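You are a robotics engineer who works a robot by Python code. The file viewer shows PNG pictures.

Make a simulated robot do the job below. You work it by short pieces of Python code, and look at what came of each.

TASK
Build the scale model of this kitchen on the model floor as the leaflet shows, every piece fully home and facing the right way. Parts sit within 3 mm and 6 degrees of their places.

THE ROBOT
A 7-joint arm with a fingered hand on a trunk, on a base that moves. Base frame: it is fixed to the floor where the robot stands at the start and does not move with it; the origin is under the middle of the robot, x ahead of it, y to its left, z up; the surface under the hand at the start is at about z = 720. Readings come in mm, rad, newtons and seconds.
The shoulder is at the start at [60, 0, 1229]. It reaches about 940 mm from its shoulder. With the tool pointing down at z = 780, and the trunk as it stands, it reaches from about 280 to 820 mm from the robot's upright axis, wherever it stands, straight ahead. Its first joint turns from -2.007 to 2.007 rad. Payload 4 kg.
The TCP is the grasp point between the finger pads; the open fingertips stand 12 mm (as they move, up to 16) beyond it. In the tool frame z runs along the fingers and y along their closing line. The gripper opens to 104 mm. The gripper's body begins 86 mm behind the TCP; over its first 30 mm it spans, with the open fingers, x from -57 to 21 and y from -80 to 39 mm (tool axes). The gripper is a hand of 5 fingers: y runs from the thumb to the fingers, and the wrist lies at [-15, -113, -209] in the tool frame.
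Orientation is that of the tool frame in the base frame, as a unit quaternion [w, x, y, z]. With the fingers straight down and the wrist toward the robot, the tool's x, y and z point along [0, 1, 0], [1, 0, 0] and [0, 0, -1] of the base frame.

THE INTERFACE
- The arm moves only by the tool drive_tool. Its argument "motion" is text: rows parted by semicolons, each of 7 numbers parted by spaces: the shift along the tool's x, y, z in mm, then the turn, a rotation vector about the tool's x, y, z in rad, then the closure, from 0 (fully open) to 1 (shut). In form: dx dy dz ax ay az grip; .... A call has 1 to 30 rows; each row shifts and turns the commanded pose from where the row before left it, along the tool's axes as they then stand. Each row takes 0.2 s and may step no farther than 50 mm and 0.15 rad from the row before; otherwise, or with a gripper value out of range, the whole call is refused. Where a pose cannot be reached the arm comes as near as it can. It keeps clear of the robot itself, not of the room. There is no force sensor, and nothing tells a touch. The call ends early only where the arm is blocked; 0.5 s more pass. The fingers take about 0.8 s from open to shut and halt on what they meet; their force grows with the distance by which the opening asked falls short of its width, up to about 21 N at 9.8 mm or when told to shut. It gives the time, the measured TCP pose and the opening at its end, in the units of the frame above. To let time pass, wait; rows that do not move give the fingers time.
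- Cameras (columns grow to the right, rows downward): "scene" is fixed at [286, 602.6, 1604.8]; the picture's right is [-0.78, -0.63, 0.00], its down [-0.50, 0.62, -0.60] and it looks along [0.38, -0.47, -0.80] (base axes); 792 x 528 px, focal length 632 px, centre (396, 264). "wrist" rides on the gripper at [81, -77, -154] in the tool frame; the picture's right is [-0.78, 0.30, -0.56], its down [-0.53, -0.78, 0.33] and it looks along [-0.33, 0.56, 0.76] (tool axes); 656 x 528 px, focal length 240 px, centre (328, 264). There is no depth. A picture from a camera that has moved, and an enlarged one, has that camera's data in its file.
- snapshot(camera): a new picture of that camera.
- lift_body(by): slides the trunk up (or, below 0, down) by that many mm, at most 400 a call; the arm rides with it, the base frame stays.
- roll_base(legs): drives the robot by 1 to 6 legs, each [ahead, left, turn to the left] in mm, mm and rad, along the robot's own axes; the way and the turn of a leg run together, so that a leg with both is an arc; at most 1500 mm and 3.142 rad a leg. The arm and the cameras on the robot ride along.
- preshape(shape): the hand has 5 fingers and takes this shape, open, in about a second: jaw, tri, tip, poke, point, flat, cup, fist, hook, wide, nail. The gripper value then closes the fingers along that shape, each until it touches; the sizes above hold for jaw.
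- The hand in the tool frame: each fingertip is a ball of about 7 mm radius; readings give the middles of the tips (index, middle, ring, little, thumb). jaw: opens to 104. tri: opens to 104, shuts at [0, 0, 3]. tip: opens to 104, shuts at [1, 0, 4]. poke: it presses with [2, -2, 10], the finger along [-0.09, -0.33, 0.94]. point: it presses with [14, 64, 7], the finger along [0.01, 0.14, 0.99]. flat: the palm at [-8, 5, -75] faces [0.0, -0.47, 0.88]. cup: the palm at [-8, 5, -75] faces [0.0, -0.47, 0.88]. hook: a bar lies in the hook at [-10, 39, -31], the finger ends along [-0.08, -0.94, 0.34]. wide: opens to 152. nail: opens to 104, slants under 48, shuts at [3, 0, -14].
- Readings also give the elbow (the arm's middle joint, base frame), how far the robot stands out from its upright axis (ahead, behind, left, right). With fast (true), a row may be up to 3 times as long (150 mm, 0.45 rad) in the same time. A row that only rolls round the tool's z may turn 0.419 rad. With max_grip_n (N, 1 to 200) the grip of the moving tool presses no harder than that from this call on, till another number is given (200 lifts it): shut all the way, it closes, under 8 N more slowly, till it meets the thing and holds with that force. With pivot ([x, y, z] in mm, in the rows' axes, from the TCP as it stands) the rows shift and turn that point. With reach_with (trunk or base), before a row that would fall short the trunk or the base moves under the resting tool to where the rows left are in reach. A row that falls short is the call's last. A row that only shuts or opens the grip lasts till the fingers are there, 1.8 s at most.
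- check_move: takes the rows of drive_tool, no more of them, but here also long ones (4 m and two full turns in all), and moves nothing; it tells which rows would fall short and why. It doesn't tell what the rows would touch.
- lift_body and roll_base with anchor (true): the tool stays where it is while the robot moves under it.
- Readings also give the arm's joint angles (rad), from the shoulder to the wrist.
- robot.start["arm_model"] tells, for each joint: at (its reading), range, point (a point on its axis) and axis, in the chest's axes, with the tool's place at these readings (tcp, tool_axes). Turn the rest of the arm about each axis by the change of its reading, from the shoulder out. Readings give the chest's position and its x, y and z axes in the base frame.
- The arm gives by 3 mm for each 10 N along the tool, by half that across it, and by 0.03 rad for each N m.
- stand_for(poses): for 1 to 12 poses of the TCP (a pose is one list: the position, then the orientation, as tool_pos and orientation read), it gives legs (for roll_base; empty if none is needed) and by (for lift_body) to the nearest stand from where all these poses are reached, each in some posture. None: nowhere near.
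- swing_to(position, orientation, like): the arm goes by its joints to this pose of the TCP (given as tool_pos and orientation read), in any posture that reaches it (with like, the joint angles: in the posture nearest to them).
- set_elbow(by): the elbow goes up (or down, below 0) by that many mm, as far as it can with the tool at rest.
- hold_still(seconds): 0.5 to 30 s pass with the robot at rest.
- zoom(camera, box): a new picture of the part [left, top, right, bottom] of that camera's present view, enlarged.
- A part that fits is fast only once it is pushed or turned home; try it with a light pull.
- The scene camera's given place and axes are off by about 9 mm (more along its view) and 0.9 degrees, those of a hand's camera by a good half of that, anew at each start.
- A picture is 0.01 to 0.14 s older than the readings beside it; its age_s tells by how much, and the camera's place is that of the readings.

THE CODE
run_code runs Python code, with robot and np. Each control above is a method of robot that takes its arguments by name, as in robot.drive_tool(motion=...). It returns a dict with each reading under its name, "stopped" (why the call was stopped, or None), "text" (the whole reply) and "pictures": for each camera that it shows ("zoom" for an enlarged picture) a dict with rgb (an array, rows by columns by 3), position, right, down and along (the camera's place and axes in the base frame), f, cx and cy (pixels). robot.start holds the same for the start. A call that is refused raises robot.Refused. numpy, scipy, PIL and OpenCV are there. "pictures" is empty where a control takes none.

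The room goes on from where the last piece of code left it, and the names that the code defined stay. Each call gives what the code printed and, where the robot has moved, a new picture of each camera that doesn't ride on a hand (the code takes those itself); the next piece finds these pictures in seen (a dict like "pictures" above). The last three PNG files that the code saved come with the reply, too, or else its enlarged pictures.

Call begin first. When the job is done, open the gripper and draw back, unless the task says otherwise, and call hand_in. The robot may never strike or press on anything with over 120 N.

Request:
begin()

```text
The code runs in /workdir/runs/start0.
time: 0.0
tool_pos: [422.0, -203.6, 973.4]
orientation: [0.0, 0.707, 0.708, 0.0]
gripper_width: 103.2
shape: jaw
fingertips: [[5.8, 57.9, 3.2], [-10.6, 58.8, 4.0], [-28.2, 59.4, 0.0], [-42.5, 57.2, -19.0], [0.0, -58.2, 2.2]]
joint angles: [1.511, 0.929, 0.927, 2.147, 1.03, -0.195, -2.044]
elbow: [77.1, -278.9, 1441.0]
trunk travel left (down, up): [-809.0, 181.0]
robot x, y, heading: [-3.4, -3.3, 0.001]
stands out: [498.0, 276.0, 276.0, 357.0]
chest position: [0.7, -1.2, 1228.0]
chest axes: [[1.0, 0.0, -0.0007], [0.0, 1.0, 0.0007], [0.0007, -0.0007, 1.0]]
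at 0 s; pictures: scene
```

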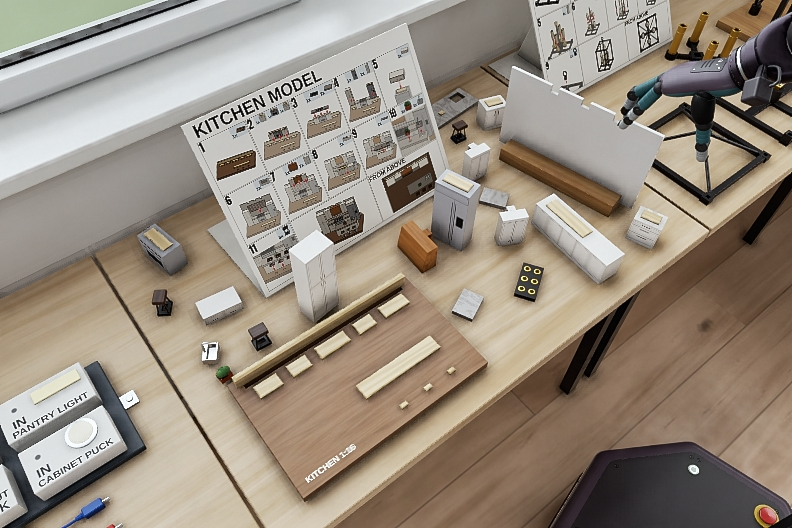

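```python
print(robot.start.keys())
print(robot.start['arm_model'])
for k,v in robot.start['pictures'].items():
    print(k,{a:b for a,b in v.items() if a!='rgb'})
from PIL import Image
def sv(p,name): Image.fromarray(p['rgb'].astype(np.uint8)).save(name)
r=robot.zoom(camera='scene',box=[170,10,470,310]); print(r['text']); sv(r['pictures']['zoom'],'a.png')
r=robot.snapshot(camera='wrist'); sv(r['pictures']['wrist'],'b.png')
```

```text
dict_keys(['stopped', 'text', 'time', 'tool_pos', 'orientation', 'gripper_width', 'shape', 'fingertips', 'joint angles', 'elbow', 'trunk travel left (down, up)', 'robot x, y, heading', 'stands out', 'chest position', 'chest axes', 'pictures', 'arm_model'])
{'at': [1.51198, 0.92799, 0.92607, 2.14728, 1.02974, -0.19618, -2.04396], 'range': [[-1.95477, 1.95477], [-0.31416, 2.70526], [-2.56563, 2.56563], [0.03491, 2.6529], [-2.86234, 2.86234], [-2.00713, 2.00713], [-3.00197, 3.00197]], 'point': [[59.2, 0.8, -99.8], [59.2, 0.8, 0.2], [64.1, -83.0, 63.2], [75.5, -278.7, 210.1], [149.6, -259.3, 128.4], [307.1, -218.2, -45.2], [349.2, -218.2, -101.1]], 'axis': [[0.0007, -0.0007, -1.0], [0.9983, 0.0588, 0.0006], [0.0467, -0.7986, 0.6], [0.5713, 0.5141, 0.6398], [0.6616, 0.173, -0.7297], [0.7106, -0.4553, 0.5364], [0.6022, -0.0005, -0.7983]], 'slides': [False, False, False, False, False, False, False], 'tcp': [420.6, -203.3, -254.4], 'tool_axes': [[0.0, 1.0, -0.0006], [1.0, 0.0, 0.0005], [0.0005, -0.0006, -1.0]]}
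scene {'position': array([ 286. ,  602.6, 1604.8]), 'right': array([-0.7765, -0.6301,  0.    ]), 'down': array([-0.5031,  0.6199, -0.6021]), 'along': array([ 0.3794, -0.4676, -0.7984]), 'f': 631.9, 'cx': 396.0, 'cy': 264.0, 'age_s': 0.022}
wrist {'position': array([ 345.2, -124.2, 1126.5]), 'right': array([ 0.2969, -0.7764,  0.556 ]), 'down': array([-0.7768, -0.535 , -0.3323]), 'along': array([ 0.5554, -0.3333, -0.7619]), 'f': 240.0, 'cx': 328.0, 'cy': 264.0, 'age_s': 0.024}
1.76 times; it has an f, cx and cy of its own
at 0 s; pictures: a.png, b.png
```

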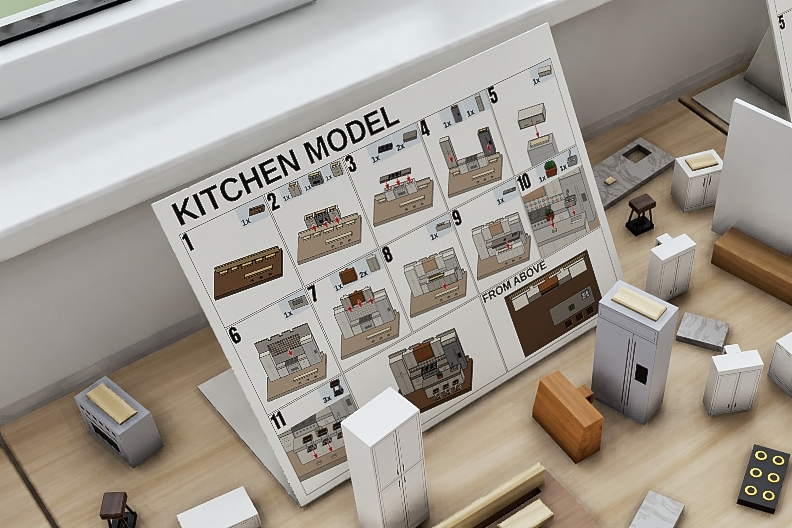

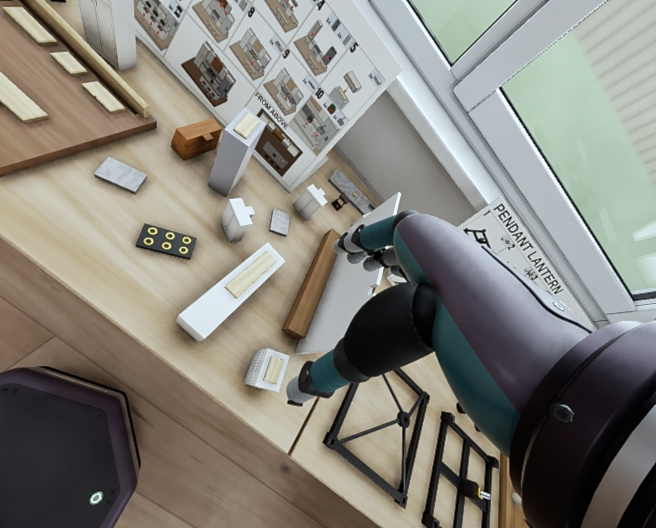

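```python
def zm(box,name,cam='scene'):
    r=robot.zoom(camera=cam,box=box); p=r['pictures']['zoom']; sv(p,name); return p
zm([190,95,322,183],'a.png');zm([280,65,412,153],'b.png');zm([330,40,462,128],'c.png')
```

```text
at 0 s; pictures: a.png, b.png, c.png
```

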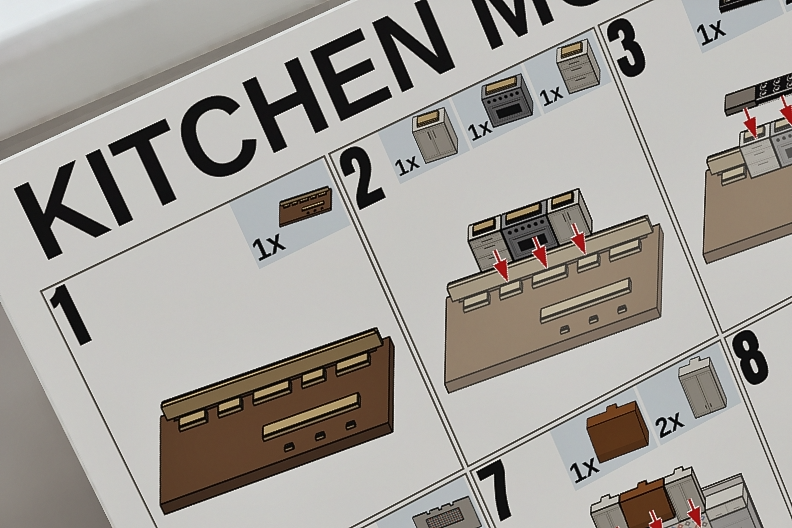

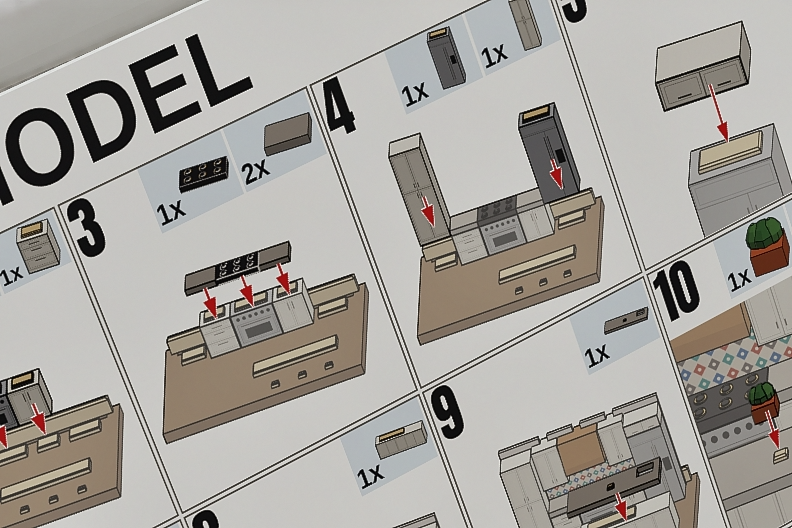

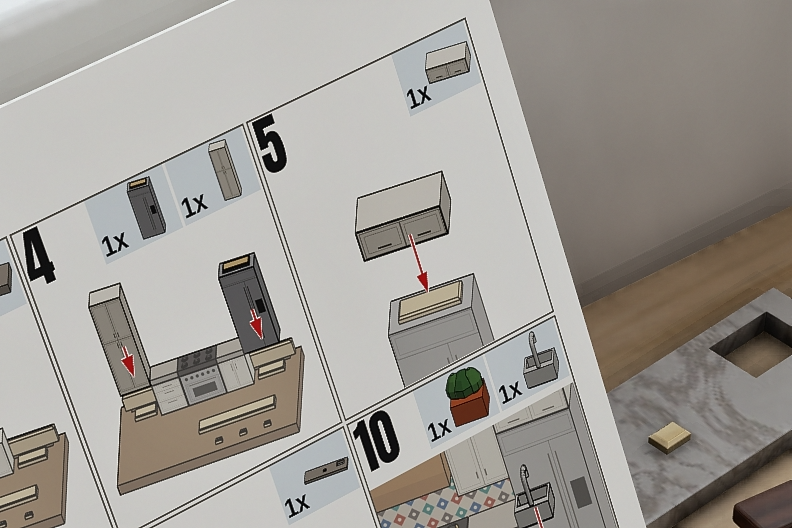

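```python
zm([215,155,347,243],'a.png');zm([315,105,447,193],'b.png');zm([235,205,367,293],'c.png')
```

```text
at 0 s; pictures: a.png, b.png, c.png
```

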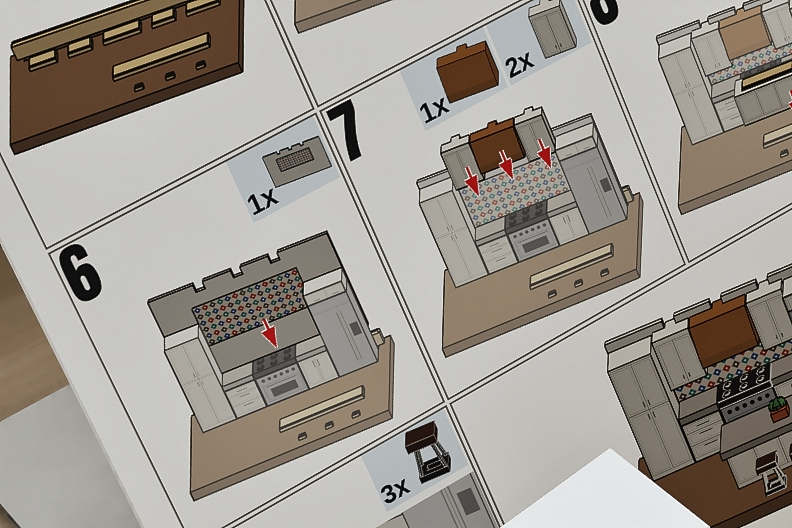

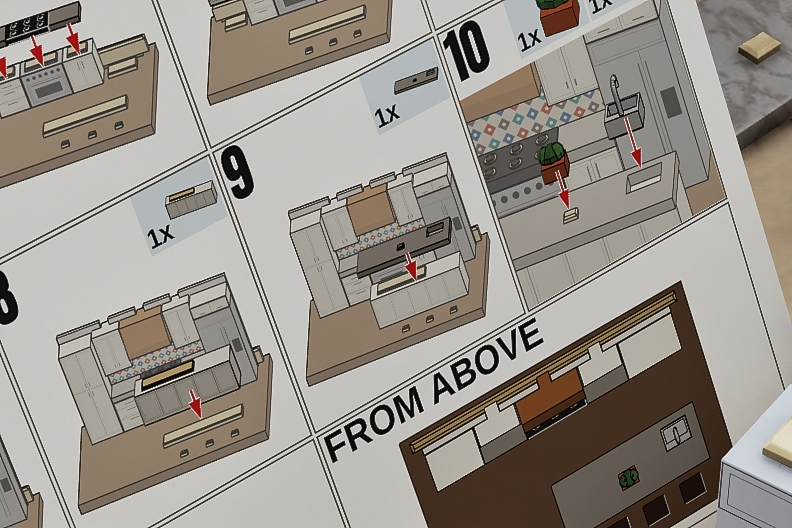

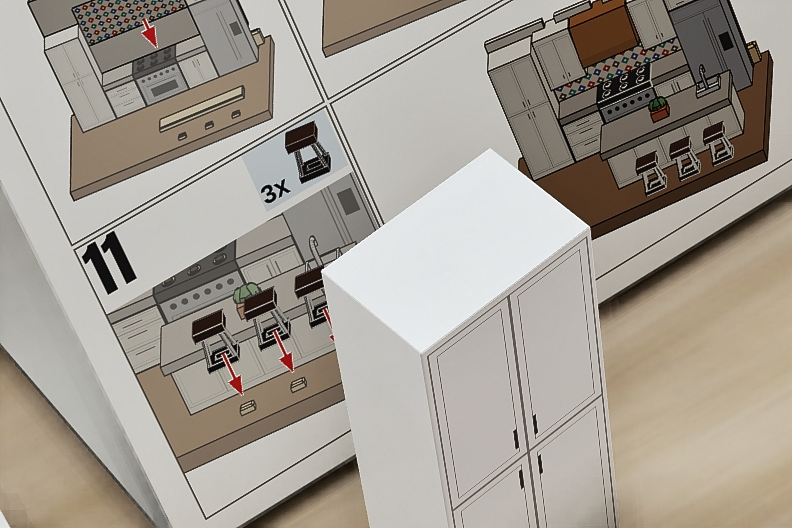

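```python
zm([355,140,460,210],'a.png');zm([290,185,390,252],'b.png');zm([370,85,460,155],'c.png')
```

```text
at 0 s; pictures: a.png, b.png, c.png
```

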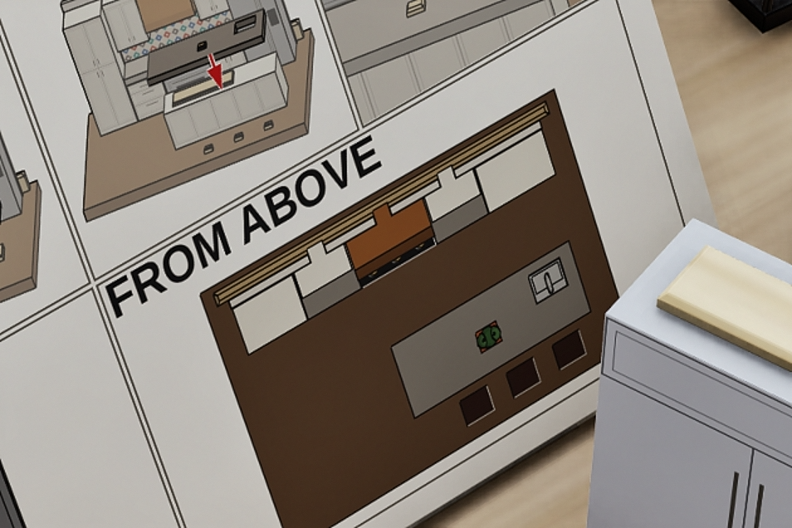

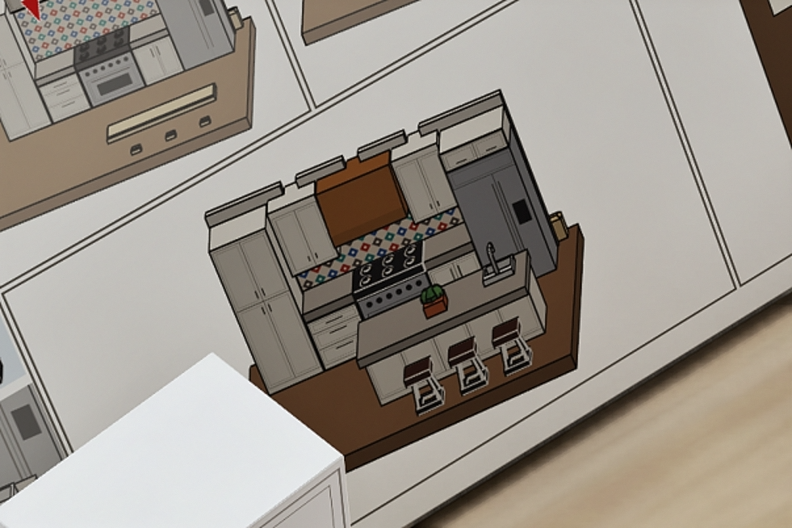

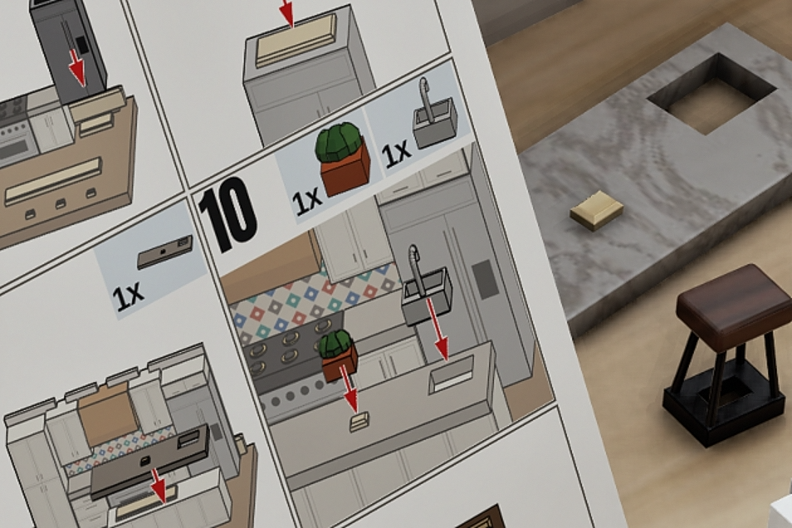

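```python
zm([120,200,360,400],'a.png');zm([380,60,680,340],'b.png');zm([200,250,520,510],'c.png')
```

```text
at 0 s; pictures: a.png, b.png, c.png
```

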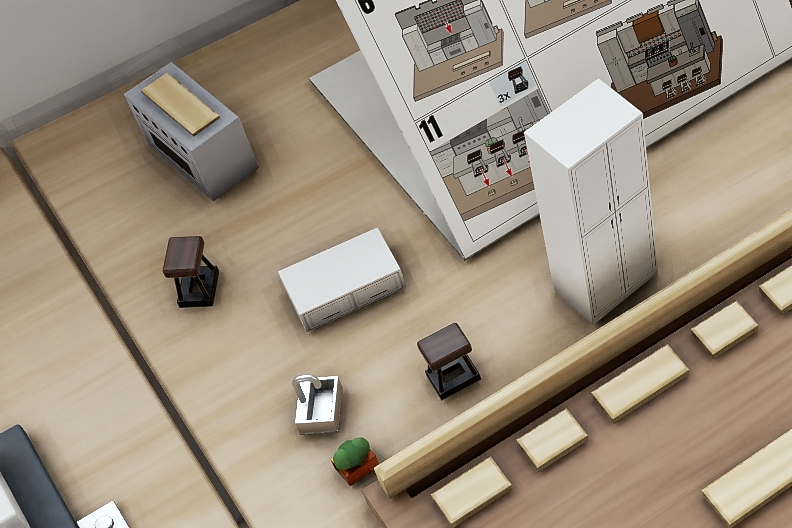

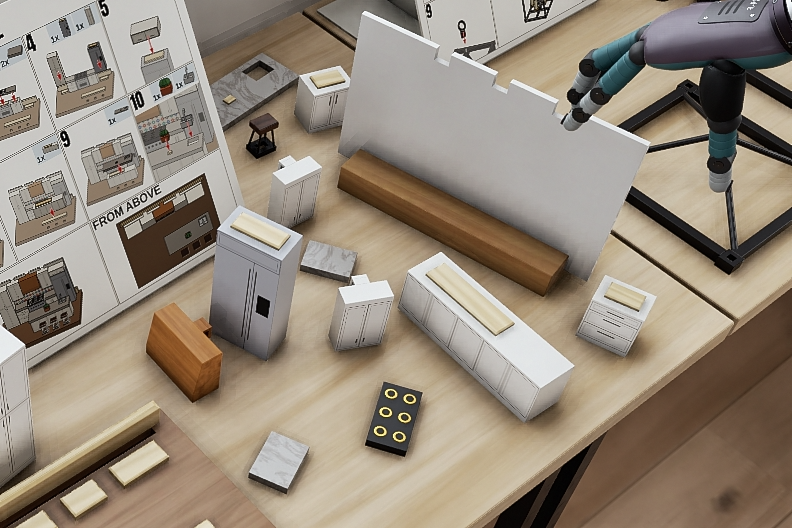

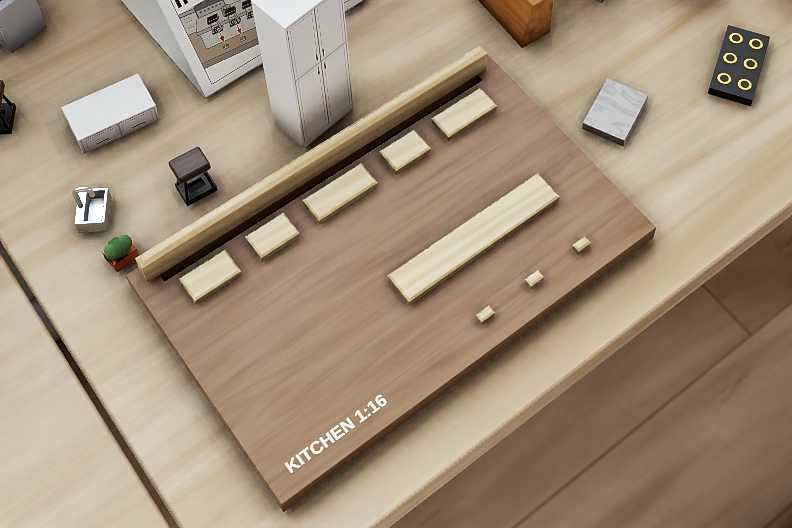

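```python
import cv2, time, pickle
from scipy.spatial.transform import Rotation as Rot
from PIL import ImageDraw
np.set_printoptions(precision=2,suppress=True,linewidth=160)
S0=robot.start['pictures']['scene']
def ray(p,u,v):
    d=p['along']+p['right']*(u-p['cx'])/p['f']+p['down']*(v-p['cy'])/p['f']; return d/np.linalg.norm(d)
def bp(p,u,v,z):
    d=ray(p,u,v); t=(z-p['position'][2])/d[2]; return p['position']+t*d
def proj(p,X):
    X=np.asarray(X,float)-p['position']; z=X@p['along']
    return np.stack([p['cx']+p['f']*(X@p['right'])/z,p['cy']+p['f']*(X@p['down'])/z],-1)
pts={'floorFL':(304,497,732),'floorFR':(487,362,732),'floorBL':(228,385,732),'floorBR':(407,279,732),
'range':(165,262,720),'stool1':(163,312,720),'fridgecab':(220,312,720),'stool2':(261,344,720),'sink':(210,356,720),'plant':(224,378,720),'pantry':(322,308,720),
'hood':(420,260,720),'fridge':(452,238,720),'top1':(467,306,720),'cooktop':(529,284,720),'wcab1':(510,240,720),'top2':(494,200,720),'wcab2':(475,177,720),'stool3':(459,139,720),'basedoors':(490,122,720),'itop':(455,106,720),
'islandA':(540,222,720),'islandB':(612,280,720),'drawers':(643,238,720),'wallA':(500,145,720),'wallB':(630,209,720),'leafL':(266,297,720),'leafR':(455,190,720),'leafback':(209,230,720),'tableedge1':(330,527,720),'tableedge2':(710,232,720),'tableback':(95,255,720)}
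for k,(u,v,z) in pts.items(): print(k,bp(S0,u,v,z))
for k in robot.start:
    if k not in('pictures','arm_model','text'): print(k,robot.start[k])
import os; print(os.getcwd())
```

```text
floorFL [548.54 476.62 732.  ]
floorFR [471.52 150.23 732.  ]
floorBL [753.6  429.34 732.  ]
floorBR [666.12 104.44 732.  ]
range [1024.56  336.86  720.  ]
stool1 [943.73 405.36 720.  ]
fridgecab [870.31 345.78 720.  ]
stool2 [773.2  345.14 720.  ]
sink [819.95 411.   720.  ]
plant [773.75 422.86 720.  ]
pantry [744.34 233.4  720.  ]
hood [679.18  50.89 720.  ]
fridge [664.89 -25.23 720.  ]
top1 [559.03  77.9  720.  ]
cooktop [502.52 -25.83 720.  ]
wcab1 [580.83 -87.44 720.  ]
top2 [ 657.87 -151.04  720.  ]
wcab2 [ 720.78 -178.6   720.  ]
stool3 [ 808.97 -248.01  720.  ]
basedoors [ 788.98 -332.29  720.  ]
itop [ 876.95 -328.06  720.  ]
islandA [ 561.21 -158.54  720.  ]
islandB [ 396.09 -123.04  720.  ]
drawers [ 396.46 -243.06  720.  ]
wallA [ 733.36 -286.12  720.  ]
wallB [ 446.88 -292.75  720.  ]
leafL [832.84 276.76 720.  ]
leafR [ 730.67 -125.56  720.  ]
leafback [1020.94  239.34  720.  ]
tableedge1 [497.8  481.32 720.  ]
tableedge2 [ 307.92 -333.12  720.  ]
tableback [1133.41  405.12  720.  ]
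stopped None
time 0.0
tool_pos [422.0, -203.6, 973.4]
orientation [0.0, 0.707, 0.708, 0.0]
gripper_width 103.2
shape jaw
fingertips [[5.8, 57.9, 3.2], [-10.6, 58.8, 4.0], [-28.2, 59.4, 0.0], [-42.5, 57.2, -19.0], [0.0, -58.2, 2.2]]
joint angles [1.511, 0.929, 0.927, 2.147, 1.03, -0.195, -2.044]
elbow [77.1, -278.9, 1441.0]
trunk travel left (down, up) [-809.0, 181.0]
robot x, y, heading [-3.4, -3.3, 0.001]
stands out [498.0, 276.0, 276.0, 357.0]
chest position [0.7, -1.2, 1228.0]
chest axes [[1.0, 0.0, -0.0007], [0.0, 1.0, 0.0007], [0.0007, -0.0007, 1.0]]
/workdir/runs/start0
at 0 s; pictures: none, as the robot has not moved
```

```python
W0=robot.start['pictures']['wrist']
def tri(obs):
    A=np.zeros((3,3));b=np.zeros(3)
    for p,u,v in obs:
        d=ray(p,u,v);M=np.eye(3)-np.outer(d,d);A+=M;b+=M@p['position']
    X=np.linalg.solve(A,b)
    e=[np.linalg.norm(np.cross(X-p['position'],ray(p,u,v))) for p,u,v in obs]
    return X,np.array(e)
print('leafTR',tri([(S0,407,23),(W0,400,72)]))
print('floorBR',tri([(S0,407,279),(W0,156,122)]))
print('wall top far',tri([(S0,513,66),(W0,399,192)]))
print('wall bot near',tri([(S0,630,209),(W0,297,353)]))
def q2R(q): return Rot.from_quat([q[1],q[2],q[3],q[0]]).as_matrix()
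def R2q(R):
    q=Rot.from_matrix(R).as_quat(); return [float(q[3]),float(q[0]),float(q[1]),float(q[2])]
ST={'r':robot.start,'grip':0.0}
def upd(r): ST['r']=r; return r
def pose(): r=ST['r']; return np.array(r['tool_pos'],float),q2R(r['orientation'])
R0=np.array([[0,1,0],[1,0,0],[0,0,-1.]]).T
def Rz(a): return Rot.from_rotvec([0,0,a]).as_matrix()
def Rd(yaw,pitch=0,roll=0):
    # yaw: heading of tool y (deg); pitch about tool x, roll about tool y
    return Rz(np.radians(yaw))@R0@Rot.from_rotvec([np.radians(pitch),0,0]).as_matrix()@Rot.from_rotvec([0,np.radians(roll),0]).as_matrix()
def rows_between(p0,Ra,p1,Rb,g,step=40,astep=0.12):
    rv=Rot.from_matrix(Ra.T@Rb).as_rotvec(); d=p1-p0
    n=int(max(1,np.ceil(np.linalg.norm(d)/step),np.ceil(np.linalg.norm(rv)/astep)))
    rows=[];R=Ra
    for i in range(n):
        rows.append(list(R.T@d/n)+list(rv/n)+[g]); R=R@Rot.from_rotvec(rv/n).as_matrix()
    return rows
def fmt(rows): return '; '.join(' '.join('%.5f'%x for x in r) for r in rows)
p,R=pose()
print(robot.check_move(motion=fmt(rows_between(p,R,np.array([450,100,1000.]),Rd(-13),0)))['text'])
r=robot.snapshot(camera='wrist'); print(r.keys()); print(r['text'])
```

```text
leafTR (array([ 899.13, -183.88,  981.09]), array([1.53, 1.53]))
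floorBR (array([672.44,  99.35, 727.25]), array([4.12, 4.12]))
wall top far (array([ 745.15, -306.61,  896.45]), array([3.04, 3.04]))
wall bot near (array([ 450.52, -320.25,  692.31]), array([1.39, 1.39]))
every row is in reach
fingertips at the last pose, as now bent (base frame): [[508.0, 92.0, 997.0], [505.0, 75.0, 996.0], [501.0, 59.0, 1000.0], [496.0, 45.0, 1019.0], [392.0, 113.0, 998.0]]
dict_keys(['stopped', 'text', 'taken', 'pictures'])
taken
at 0 s; pictures: scene
```

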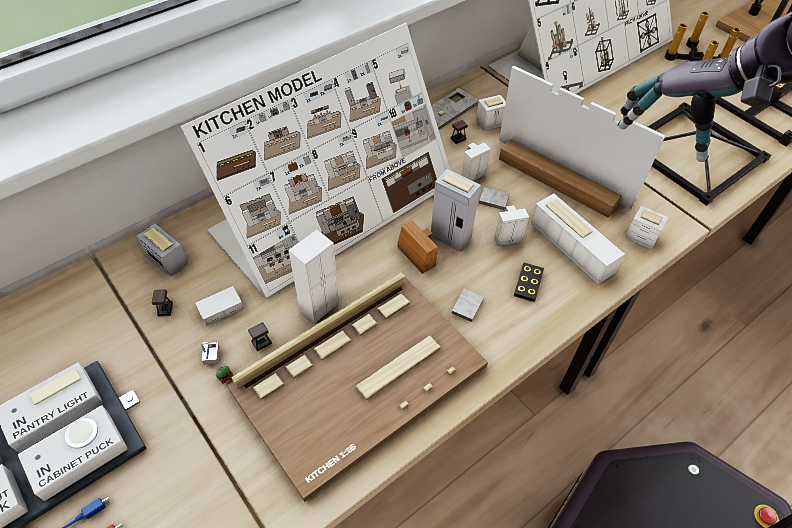

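```python
SZ={'scene':(792,528),'wrist':(656,528)}
def mosaic(cam,n):
    W,H=SZ[cam]; out=np.zeros((H*n,W*n,3),np.uint8); info=None
    for j in range(n):
        for i in range(n):
            p=robot.zoom(camera=cam,box=[W*i/n,H*j/n,W*(i+1)/n,H*(j+1)/n])['pictures']['zoom']
            if info is None: info={k:v for k,v in p.items() if k!='rgb'}; print(p['rgb'].shape,p['f'],p['cx'],p['cy'])
            out[H*j:H*(j+1),W*i:W*(i+1)]=p['rgb']
    info['rgb']=out; return info
t=time.time()
MS=mosaic('scene',4); print(time.time()-t)
MW=mosaic('wrist',4); print(time.time()-t)
sv(MS,'a.png'); sv(MW,'b.png')
print({k:v for k,v in MW.items() if k!='rgb'})
```

```text
(528, 792, 3) 2527.6 1584.0 1056.0
12.448421716690063
(528, 656, 3) 960.1 1312.0 1056.0
27.30471968650818
{'position': array([ 345.2, -124.2, 1126.5]), 'right': array([ 0.3 , -0.78,  0.56]), 'down': array([-0.78, -0.54, -0.33]), 'along': array([ 0.56, -0.33, -0.76]), 'f': 960.1, 'cx': 1312.0, 'cy': 1056.0, 'age_s': 0.024}
at 0 s; pictures: 048_zoom.png, 049_zoom.png, 050_zoom.png
```

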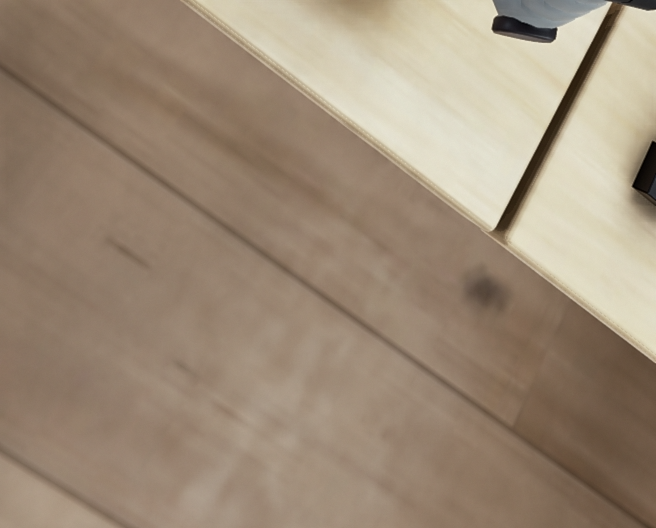

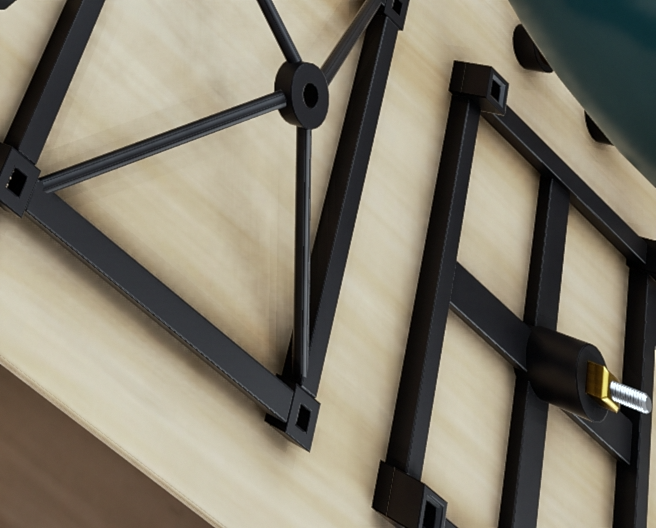

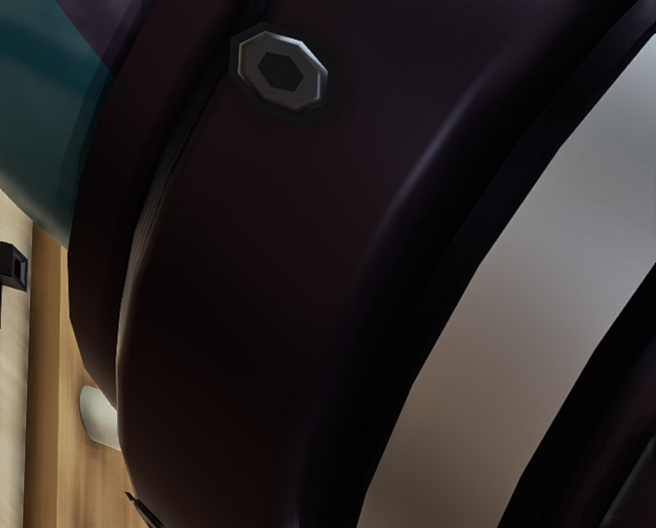

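```python
def mosaic(cam,n):
    W,H=SZ[cam]; out=np.zeros((H*n,W*n,3),np.uint8); info=None
    for j in range(n):
        for i in range(n):
            p=robot.zoom(camera=cam,box=[W*i/n,H*j/n,W*(i+1)/n,H*(j+1)/n])['pictures']['zoom']
            if info is None: info={k:v for k,v in p.items() if k!='rgb'}
            h,w=p['rgb'].shape[:2]
            out[H*j:H*j+min(h,H),W*i:W*i+min(w,W)]=p['rgb'][:H,:W]
    info['rgb']=out; return info
def drive(rows,**kw):
    r=None
    for i in range(0,len(rows),30):
        r=upd(robot.drive_tool(motion=fmt(rows[i:i+30]),**kw))
        if r['stopped']: print('STOPPED:',r['stopped']); break
    ST['grip']=rows[-1][6]
    return r
def goto(p1,R1=None,g=None,step=40,astep=0.12,check=True,**kw):
    p,R=pose(); R1=R if R1 is None else R1; g=ST['grip'] if g is None else g
    rows=rows_between(p,R,np.array(p1,float),R1,g,step,astep)
    if check:
        t=robot.check_move(motion=fmt(rows[:30]))['text']
        if not t.startswith('every row'): print('CHECK:',t); return None
    r=drive(rows,**kw)
    p,R=pose()
    return np.r_[p-p1,np.degrees(Rot.from_matrix(R@R1.T).as_rotvec())]
CAL=[dict(pic=MW,p=np.array(robot.start['tool_pos']),R=q2R(robot.start['orientation']),r={k:v for k,v in robot.start.items() if k!='pictures'})]
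def calshot(n=3):
    m=mosaic('wrist',n); p,R=pose(); CAL.append(dict(pic=m,p=p,R=R,r={k:v for k,v in ST['r'].items() if k!='pictures'})); return m
def small(m,name,w=900):
    im=Image.fromarray(m['rgb']); im.resize((w,int(w*im.height/im.width)),Image.LANCZOS).save(name)
for P,RR in [([480,-100,1000],Rd(-13)),([520,80,980],Rd(-13,15)),([500,200,940],Rd(20))]:
    print(goto(P,RR)); print(ST['r']['joint angles'],ST['r']['chest position'],ST['r']['robot x, y, heading']); calshot()
for i in range(3): small(CAL[-1-i]['pic'],'c%d.png'%i)
print(ST['r']['text'])
```

```text
[-0.2  -0.5  -1.3   0.02  0.16 -0.07]
[1.25, 1.031, 1.178, 2.201, 1.028, -0.756, -1.607] [1.1, -0.9, 1227.6] [-3.4, -3.3, 0.001]
[-1.4   1.    3.6  -0.45 -0.06 -0.29]
[0.654, 1.133, 1.183, 1.901, 1.464, -1.037, -1.618] [2.1, 0.9, 1228.2] [-3.4, -3.3, 0.001]
[-0.2  -0.3  -0.9   0.51 -0.08  0.2 ]
[0.475, 1.276, 1.098, 2.012, 0.871, -0.85, -1.567] [2.1, 1.2, 1228.5] [-3.4, -3.3, 0.001]
time: 6.2
tool_pos: [499.8, 199.7, 939.1]
orientation: [-0.002, 0.572, 0.82, 0.004]
gripper_width: 103.4
shape: jaw
fingertips: [[5.8, 57.9, 3.2], [-10.6, 58.8, 4.0], [-28.2, 59.4, 0.0], [-42.5, 57.2, -19.0], [0.0, -58.2, 2.2]]
joint angles: [0.475, 1.276, 1.098, 2.012, 0.871, -0.85, -1.567]
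elbow: [356.7, -154.6, 1328.4]
joints allow a turn about the tool's z of: [5.411, -0.524]
trunk travel left (down, up): [-809.0, 181.0]
robot x, y, heading: [-3.4, -3.3, 0.001]
stands out: [578.0, 276.0, 276.0, 276.0]
chest position: [2.1, 1.2, 1228.5]
chest axes: [[1.0, 0.0, -0.0017], [0.0, 1.0, -0.0005], [0.0017, 0.0005, 1.0]]
at 6 s; pictures: scene, c0.png, c1.png, c2.png
```

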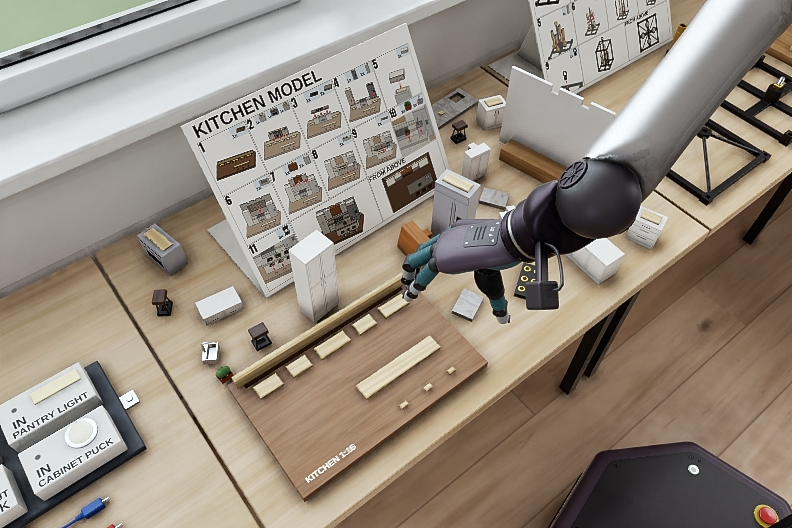

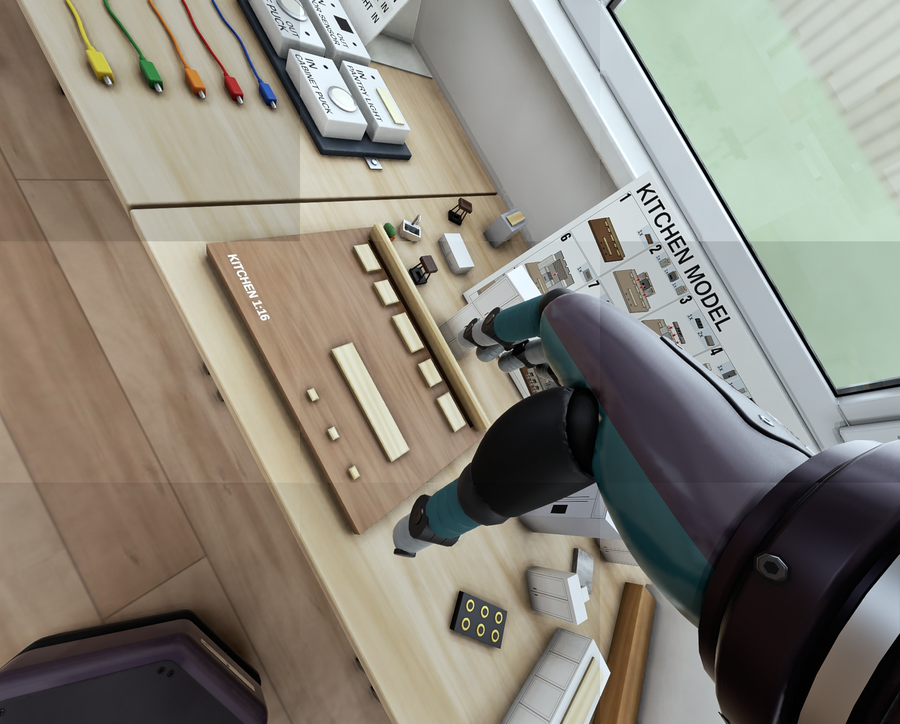

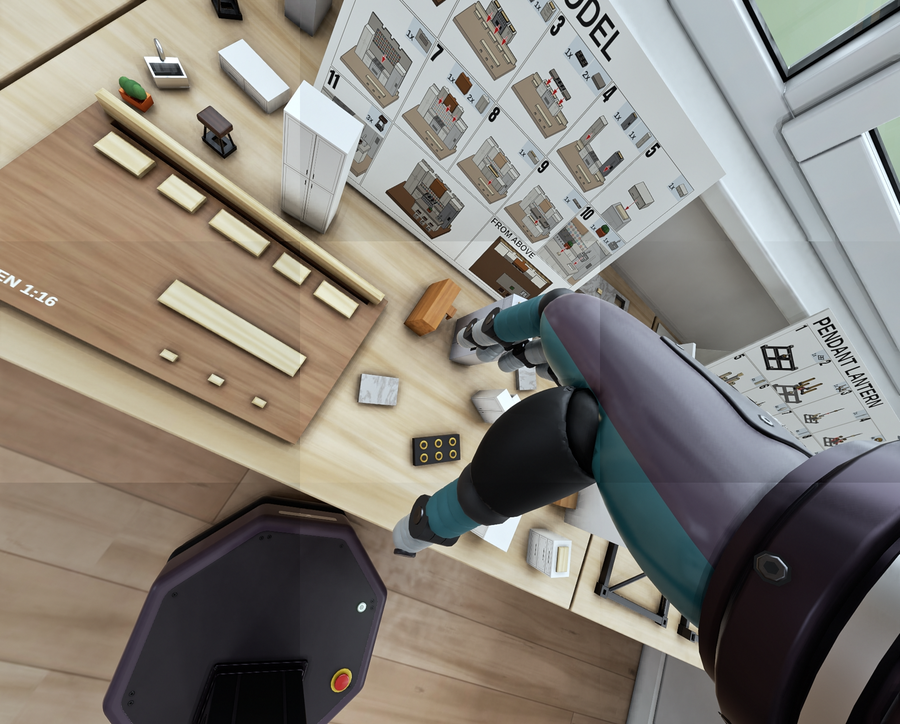

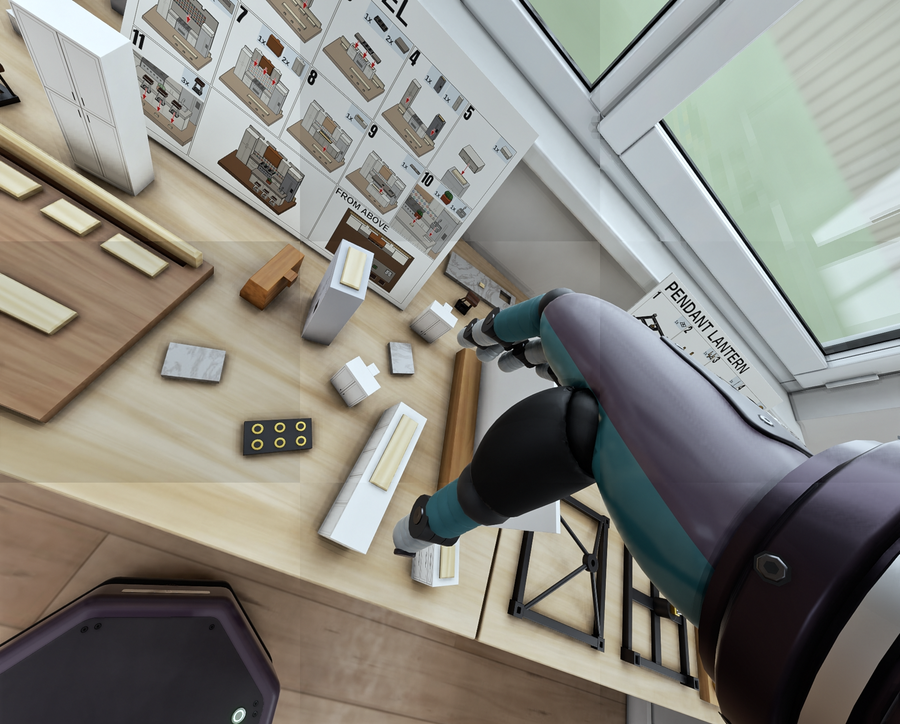

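```python
for P,RR in [([540,300,930],Rd(-13)),([520,330,930],Rd(-50,0,0)),([520,200,960],Rd(-90,0,0)),([520,0,1000],Rd(-60,0,-20)),([560,-60,990],Rd(-13,20,20)),([580,-120,1000],Rd(20,0,-15)),([560,100,950],Rd(0,-20,0)),([560,250,900],Rd(-13,15,-20)),([560,200,860],Rd(-13,10,15))]:
    e=goto(P,RR); print(e)
    if e is None: continue
    print(ST['r']['joint angles'],ST['r']['chest position']); calshot()
def sheet(ms,name,cols=3,w=520):
    ims=[Image.fromarray(m['rgb'] if isinstance(m,dict) else m) for m in ms]; h=int(w*ims[0].height/ims[0].width)
    S=Image.new('RGB',(w*cols,h*((len(ims)+cols-1)//cols)))
    for i,im in enumerate(ims): S.paste(im.resize((w,h),Image.LANCZOS),(w*(i%cols),h*(i//cols)))
    S.save(name)
sheet([c['pic'] for c in CAL[4:]],'a.png')
```

```text
[ 0.2  -1.5   0.4  -0.16  0.02  0.18]
[0.031, 1.426, 1.154, 1.606, 1.056, -1.339, -1.187] [2.9, 1.3, 1231.8]
[ 0.2   2.8  -1.5   0.18  0.19  0.24]
[-0.218, 1.517, 1.218, 1.286, 1.278, -1.714, -0.761] [2.0, 1.7, 1231.8]
[ 0.5  -1.    2.8   0.   -0.34 -0.11]
[-0.028, 1.306, 1.054, 1.368, 1.763, -1.754, -0.3] [2.5, 1.1, 1226.7]
[-0.5  -3.1  -0.7   0.02  0.28 -0.12]
[0.422, 1.124, 1.025, 1.679, 1.607, -1.632, -1.107] [1.7, 0.3, 1230.1]
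[-1.4   2.5  -0.6  -0.3  -0.02  0.  ]
[1.115, 1.36, 1.323, 1.719, 1.714, -0.876, -2.176] [2.2, -0.3, 1230.1]
[-0.3   0.2   2.3   0.42 -0.17 -0.  ]
[1.162, 1.243, 1.243, 1.868, 1.204, -0.66, -2.585] [1.1, 0.2, 1229.3]
[-0.2   0.   -3.1  -0.28 -0.03 -0.3 ]
[0.812, 1.768, 1.278, 2.086, 0.236, -1.293, -1.578] [1.3, -0.2, 1226.3]
[ 1.5   0.3   0.3  -0.08  0.28  0.25]
[0.035, 1.772, 1.541, 1.258, 0.956, -1.721, -1.855] [2.8, 1.4, 1227.2]
[-0.7  -1.1   0.1  -0.08 -0.18 -0.18]
[0.567, 1.948, 1.435, 1.712, 0.709, -1.225, -1.52] [2.4, 0.4, 1229.7]
at 25 s; pictures: scene, a.png
```

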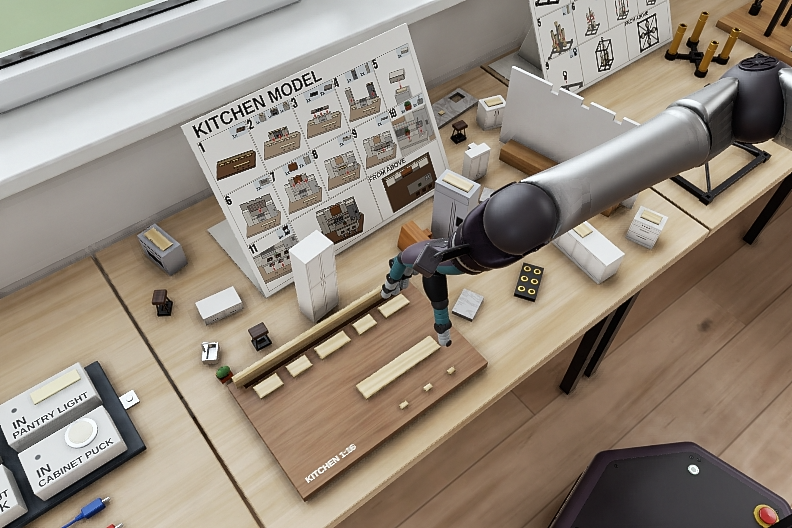

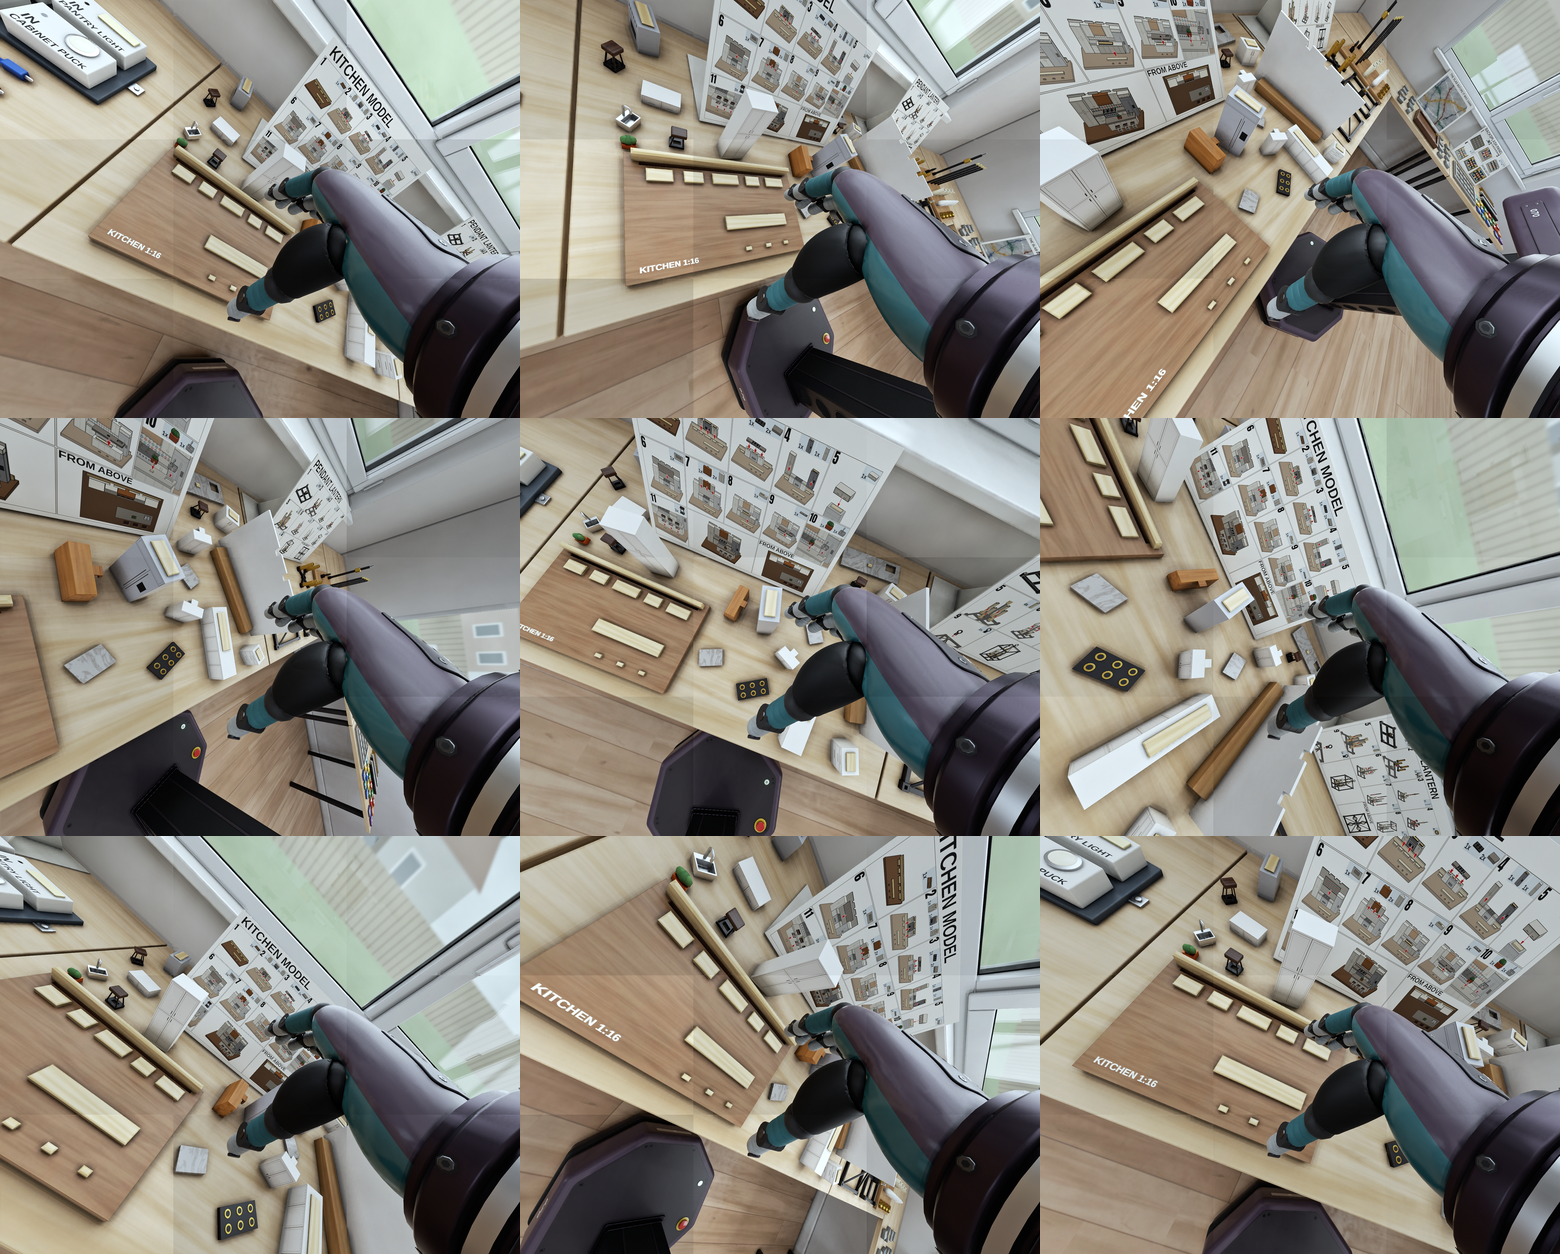

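```python
print(ST['r']['text'])
pickle.dump((CAL,MS),open('cal.pkl','wb'))
sift=cv2.SIFT_create(nfeatures=12000,contrastThreshold=0.02,enable_precise_upscale=True)
def handmask(m):
    H,W=m['rgb'].shape[:2]; mk=np.full((H,W),255,np.uint8)
    poly=np.array([[380,560],[390,500],[470,400],[445,330],[470,295],[570,275],[700,330],[830,430],[900,430],[900,724],[690,724],[600,560],[480,545],[420,570]])*W/900
    cv2.fillPoly(mk,[poly.astype(np.int32)],0); return mk
def feats(m,wr=True):
    g=cv2.cvtColor(m['rgb'],cv2.COLOR_RGB2GRAY)
    k,d=sift.detectAndCompute(g,handmask(m) if wr else None)
    d=np.sqrt(d/(d.sum(1,keepdims=True)+1e-9))
    return np.array([x.pt for x in k])+0.5,d.astype(np.float32)
t=time.time()
IM=[c['pic'] for c in CAL]+[MS]
FE=[feats(m,i<len(CAL)) for i,m in enumerate(IM)]
print([len(f[0]) for f in FE],time.time()-t)
def camR(p): 
    M=np.stack([p['right'],p['down'],p['along']],1); U,_,V=np.linalg.svd(M); return U@V
for c in CAL:
    print(c['R'].T@(c['pic']['position']-c['p']), np.degrees(Rot.from_matrix(c['R'].T@camR(c['pic'])).as_rotvec()))
```

```text
time: 25.3
tool_pos: [559.3, 198.9, 860.1]
orientation: [-0.147, 0.781, 0.605, 0.049]
gripper_width: 103.4
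shape: jaw
fingertips: [[5.8, 57.9, 3.2], [-10.6, 58.8, 4.0], [-28.2, 59.4, 0.0], [-42.5, 57.2, -19.0], [0.0, -58.2, 2.2]]
joint angles: [0.567, 1.948, 1.435, 1.712, 0.709, -1.225, -1.52]
elbow: [335.0, -174.8, 1100.3]
joints allow a turn about the tool's z of: [3.142, -0.873]
trunk travel left (down, up): [-809.0, 181.0]
robot x, y, heading: [-3.4, -3.3, 0.001]
stands out: [635.0, 276.0, 276.0, 276.0]
chest position: [2.4, 0.4, 1229.7]
chest axes: [[1.0, 0.0001, -0.0018], [-0.0001, 1.0, -0.0005], [0.0018, 0.0005, 1.0]]
[5687, 4511, 4436, 2625, 3335, 4001, 6341, 3966, 4609, 4762, 3343, 3784, 4651, 5973] 26.915685892105103
[  79.51  -76.69 -153.1 ] [-38.57  38.44 143.69]
[  82.42  -78.1  -154.21] [-38.67  38.48 143.55]
[  80.3   -77.58 -152.62] [-38.47  38.43 143.53]
[  80.18  -78.12 -154.31] [-38.35  38.55 143.51]
[  80.28  -76.58 -153.25] [-38.82  38.5  143.79]
[  79.78  -74.46 -153.61] [-38.76  38.47 143.58]
[  80.78  -74.66 -153.82] [-38.59  38.4  143.66]
[  80.44  -77.74 -151.87] [-38.54  38.65 143.5 ]
[  80.16  -75.37 -154.12] [-38.58  38.58 143.69]
[  81.5   -76.85 -152.3 ] [-38.62  38.44 143.7 ]
[  79.78  -77.62 -154.41] [-38.82  38.56 143.54]
[  79.94  -75.87 -153.34] [-38.64  38.59 143.58]
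[  80.4   -77.33 -153.34] [-38.64  38.48 143.52]
at 25 s; pictures: none, as the robot has not moved
```

```python
from scipy.optimize import least_squares
from scipy.sparse import lil_matrix
def rays(p,uv):
    d=np.c_[(uv[:,0]-p['cx'])/p['f'],(uv[:,1]-p['cy'])/p['f'],np.ones(len(uv))]@camR(p).T
    return d/np.linalg.norm(d,axis=1,keepdims=True)
def match(i,j):
    (k1,d1),(k2,d2)=FE[i],FE[j]
    r1,r2=rays(IM[i],k1),rays(IM[j],k2); b=IM[j]['position']-IM[i]['position']
    n=np.cross(r1,b); n/=np.linalg.norm(n,axis=1,keepdims=True)
    S=d1@d2.T; S[np.abs(n@r2.T)>0.04]=0
    a=S.argmax(1); s1=S[np.arange(len(a)),a]; back=S.argmax(0); S[np.arange(len(a)),a]=0; s2=S.max(1)
    ok=(back[a]==np.arange(len(a)))&(np.sqrt(np.maximum(2-2*s1,0))<0.75*np.sqrt(2-2*s2))&(s1>0.85)
    I=np.where(ok)[0];J=a[I]
    if len(I)<20: return []
    x1=(k1[I]-[IM[i]['cx'],IM[i]['cy']])/IM[i]['f'];x2=(k2[J]-[IM[j]['cx'],IM[j]['cy']])/IM[j]['f']
    E,m=cv2.findEssentialMat(x1,x2,np.eye(3),cv2.RANSAC,0.999,1.2/720)
    m=m.ravel()>0
    return list(zip(I[m],J[m])) if m.sum()>15 else []
t=time.time();MT={}
for i in range(len(IM)):
    for j in range(i+1,len(IM)): MT[i,j]=match(i,j)
print(time.time()-t)
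M=np.zeros((len(IM),)*2,int)
for (i,j),m in MT.items(): M[i,j]=len(m)
print(M)
```

```text
34.03124952316284
[[  0 919 481  21  97 115 276 347 763 547 104 120 169 257]
 [  0   0 688  28 140 142 160 236 754 748 189 185 205 317]
 [  0   0   0 128 372 417 238 189 895 516 317 444 677 508]
 [  0   0   0   0 358 106  29   0  73 151 291 150 242 240]
 [  0   0   0   0   0 430  31  26 222 238 225 523 377 424]
 [  0   0   0   0   0   0 249 194 373 190 109 604 483 351]
 [  0   0   0   0   0   0   0 265 211 147 111 112 272 195]
 [  0   0   0   0   0   0   0   0 250 180  24   0  71 211]
 [  0   0   0   0   0   0   0   0   0 616 176 365 477 468]
 [  0   0   0   0   0   0   0   0   0   0 415 255 283 684]
 [  0   0   0   0   0   0   0   0   0   0   0 156 231 378]
 [  0   0   0   0   0   0   0   0   0   0   0   0 373 296]
 [  0   0   0   0   0   0   0   0   0   0   0   0   0 616]
 [  0   0   0   0   0   0   0   0   0   0   0   0   0   0]]
at 25 s; pictures: none, as the robot has not moved
```

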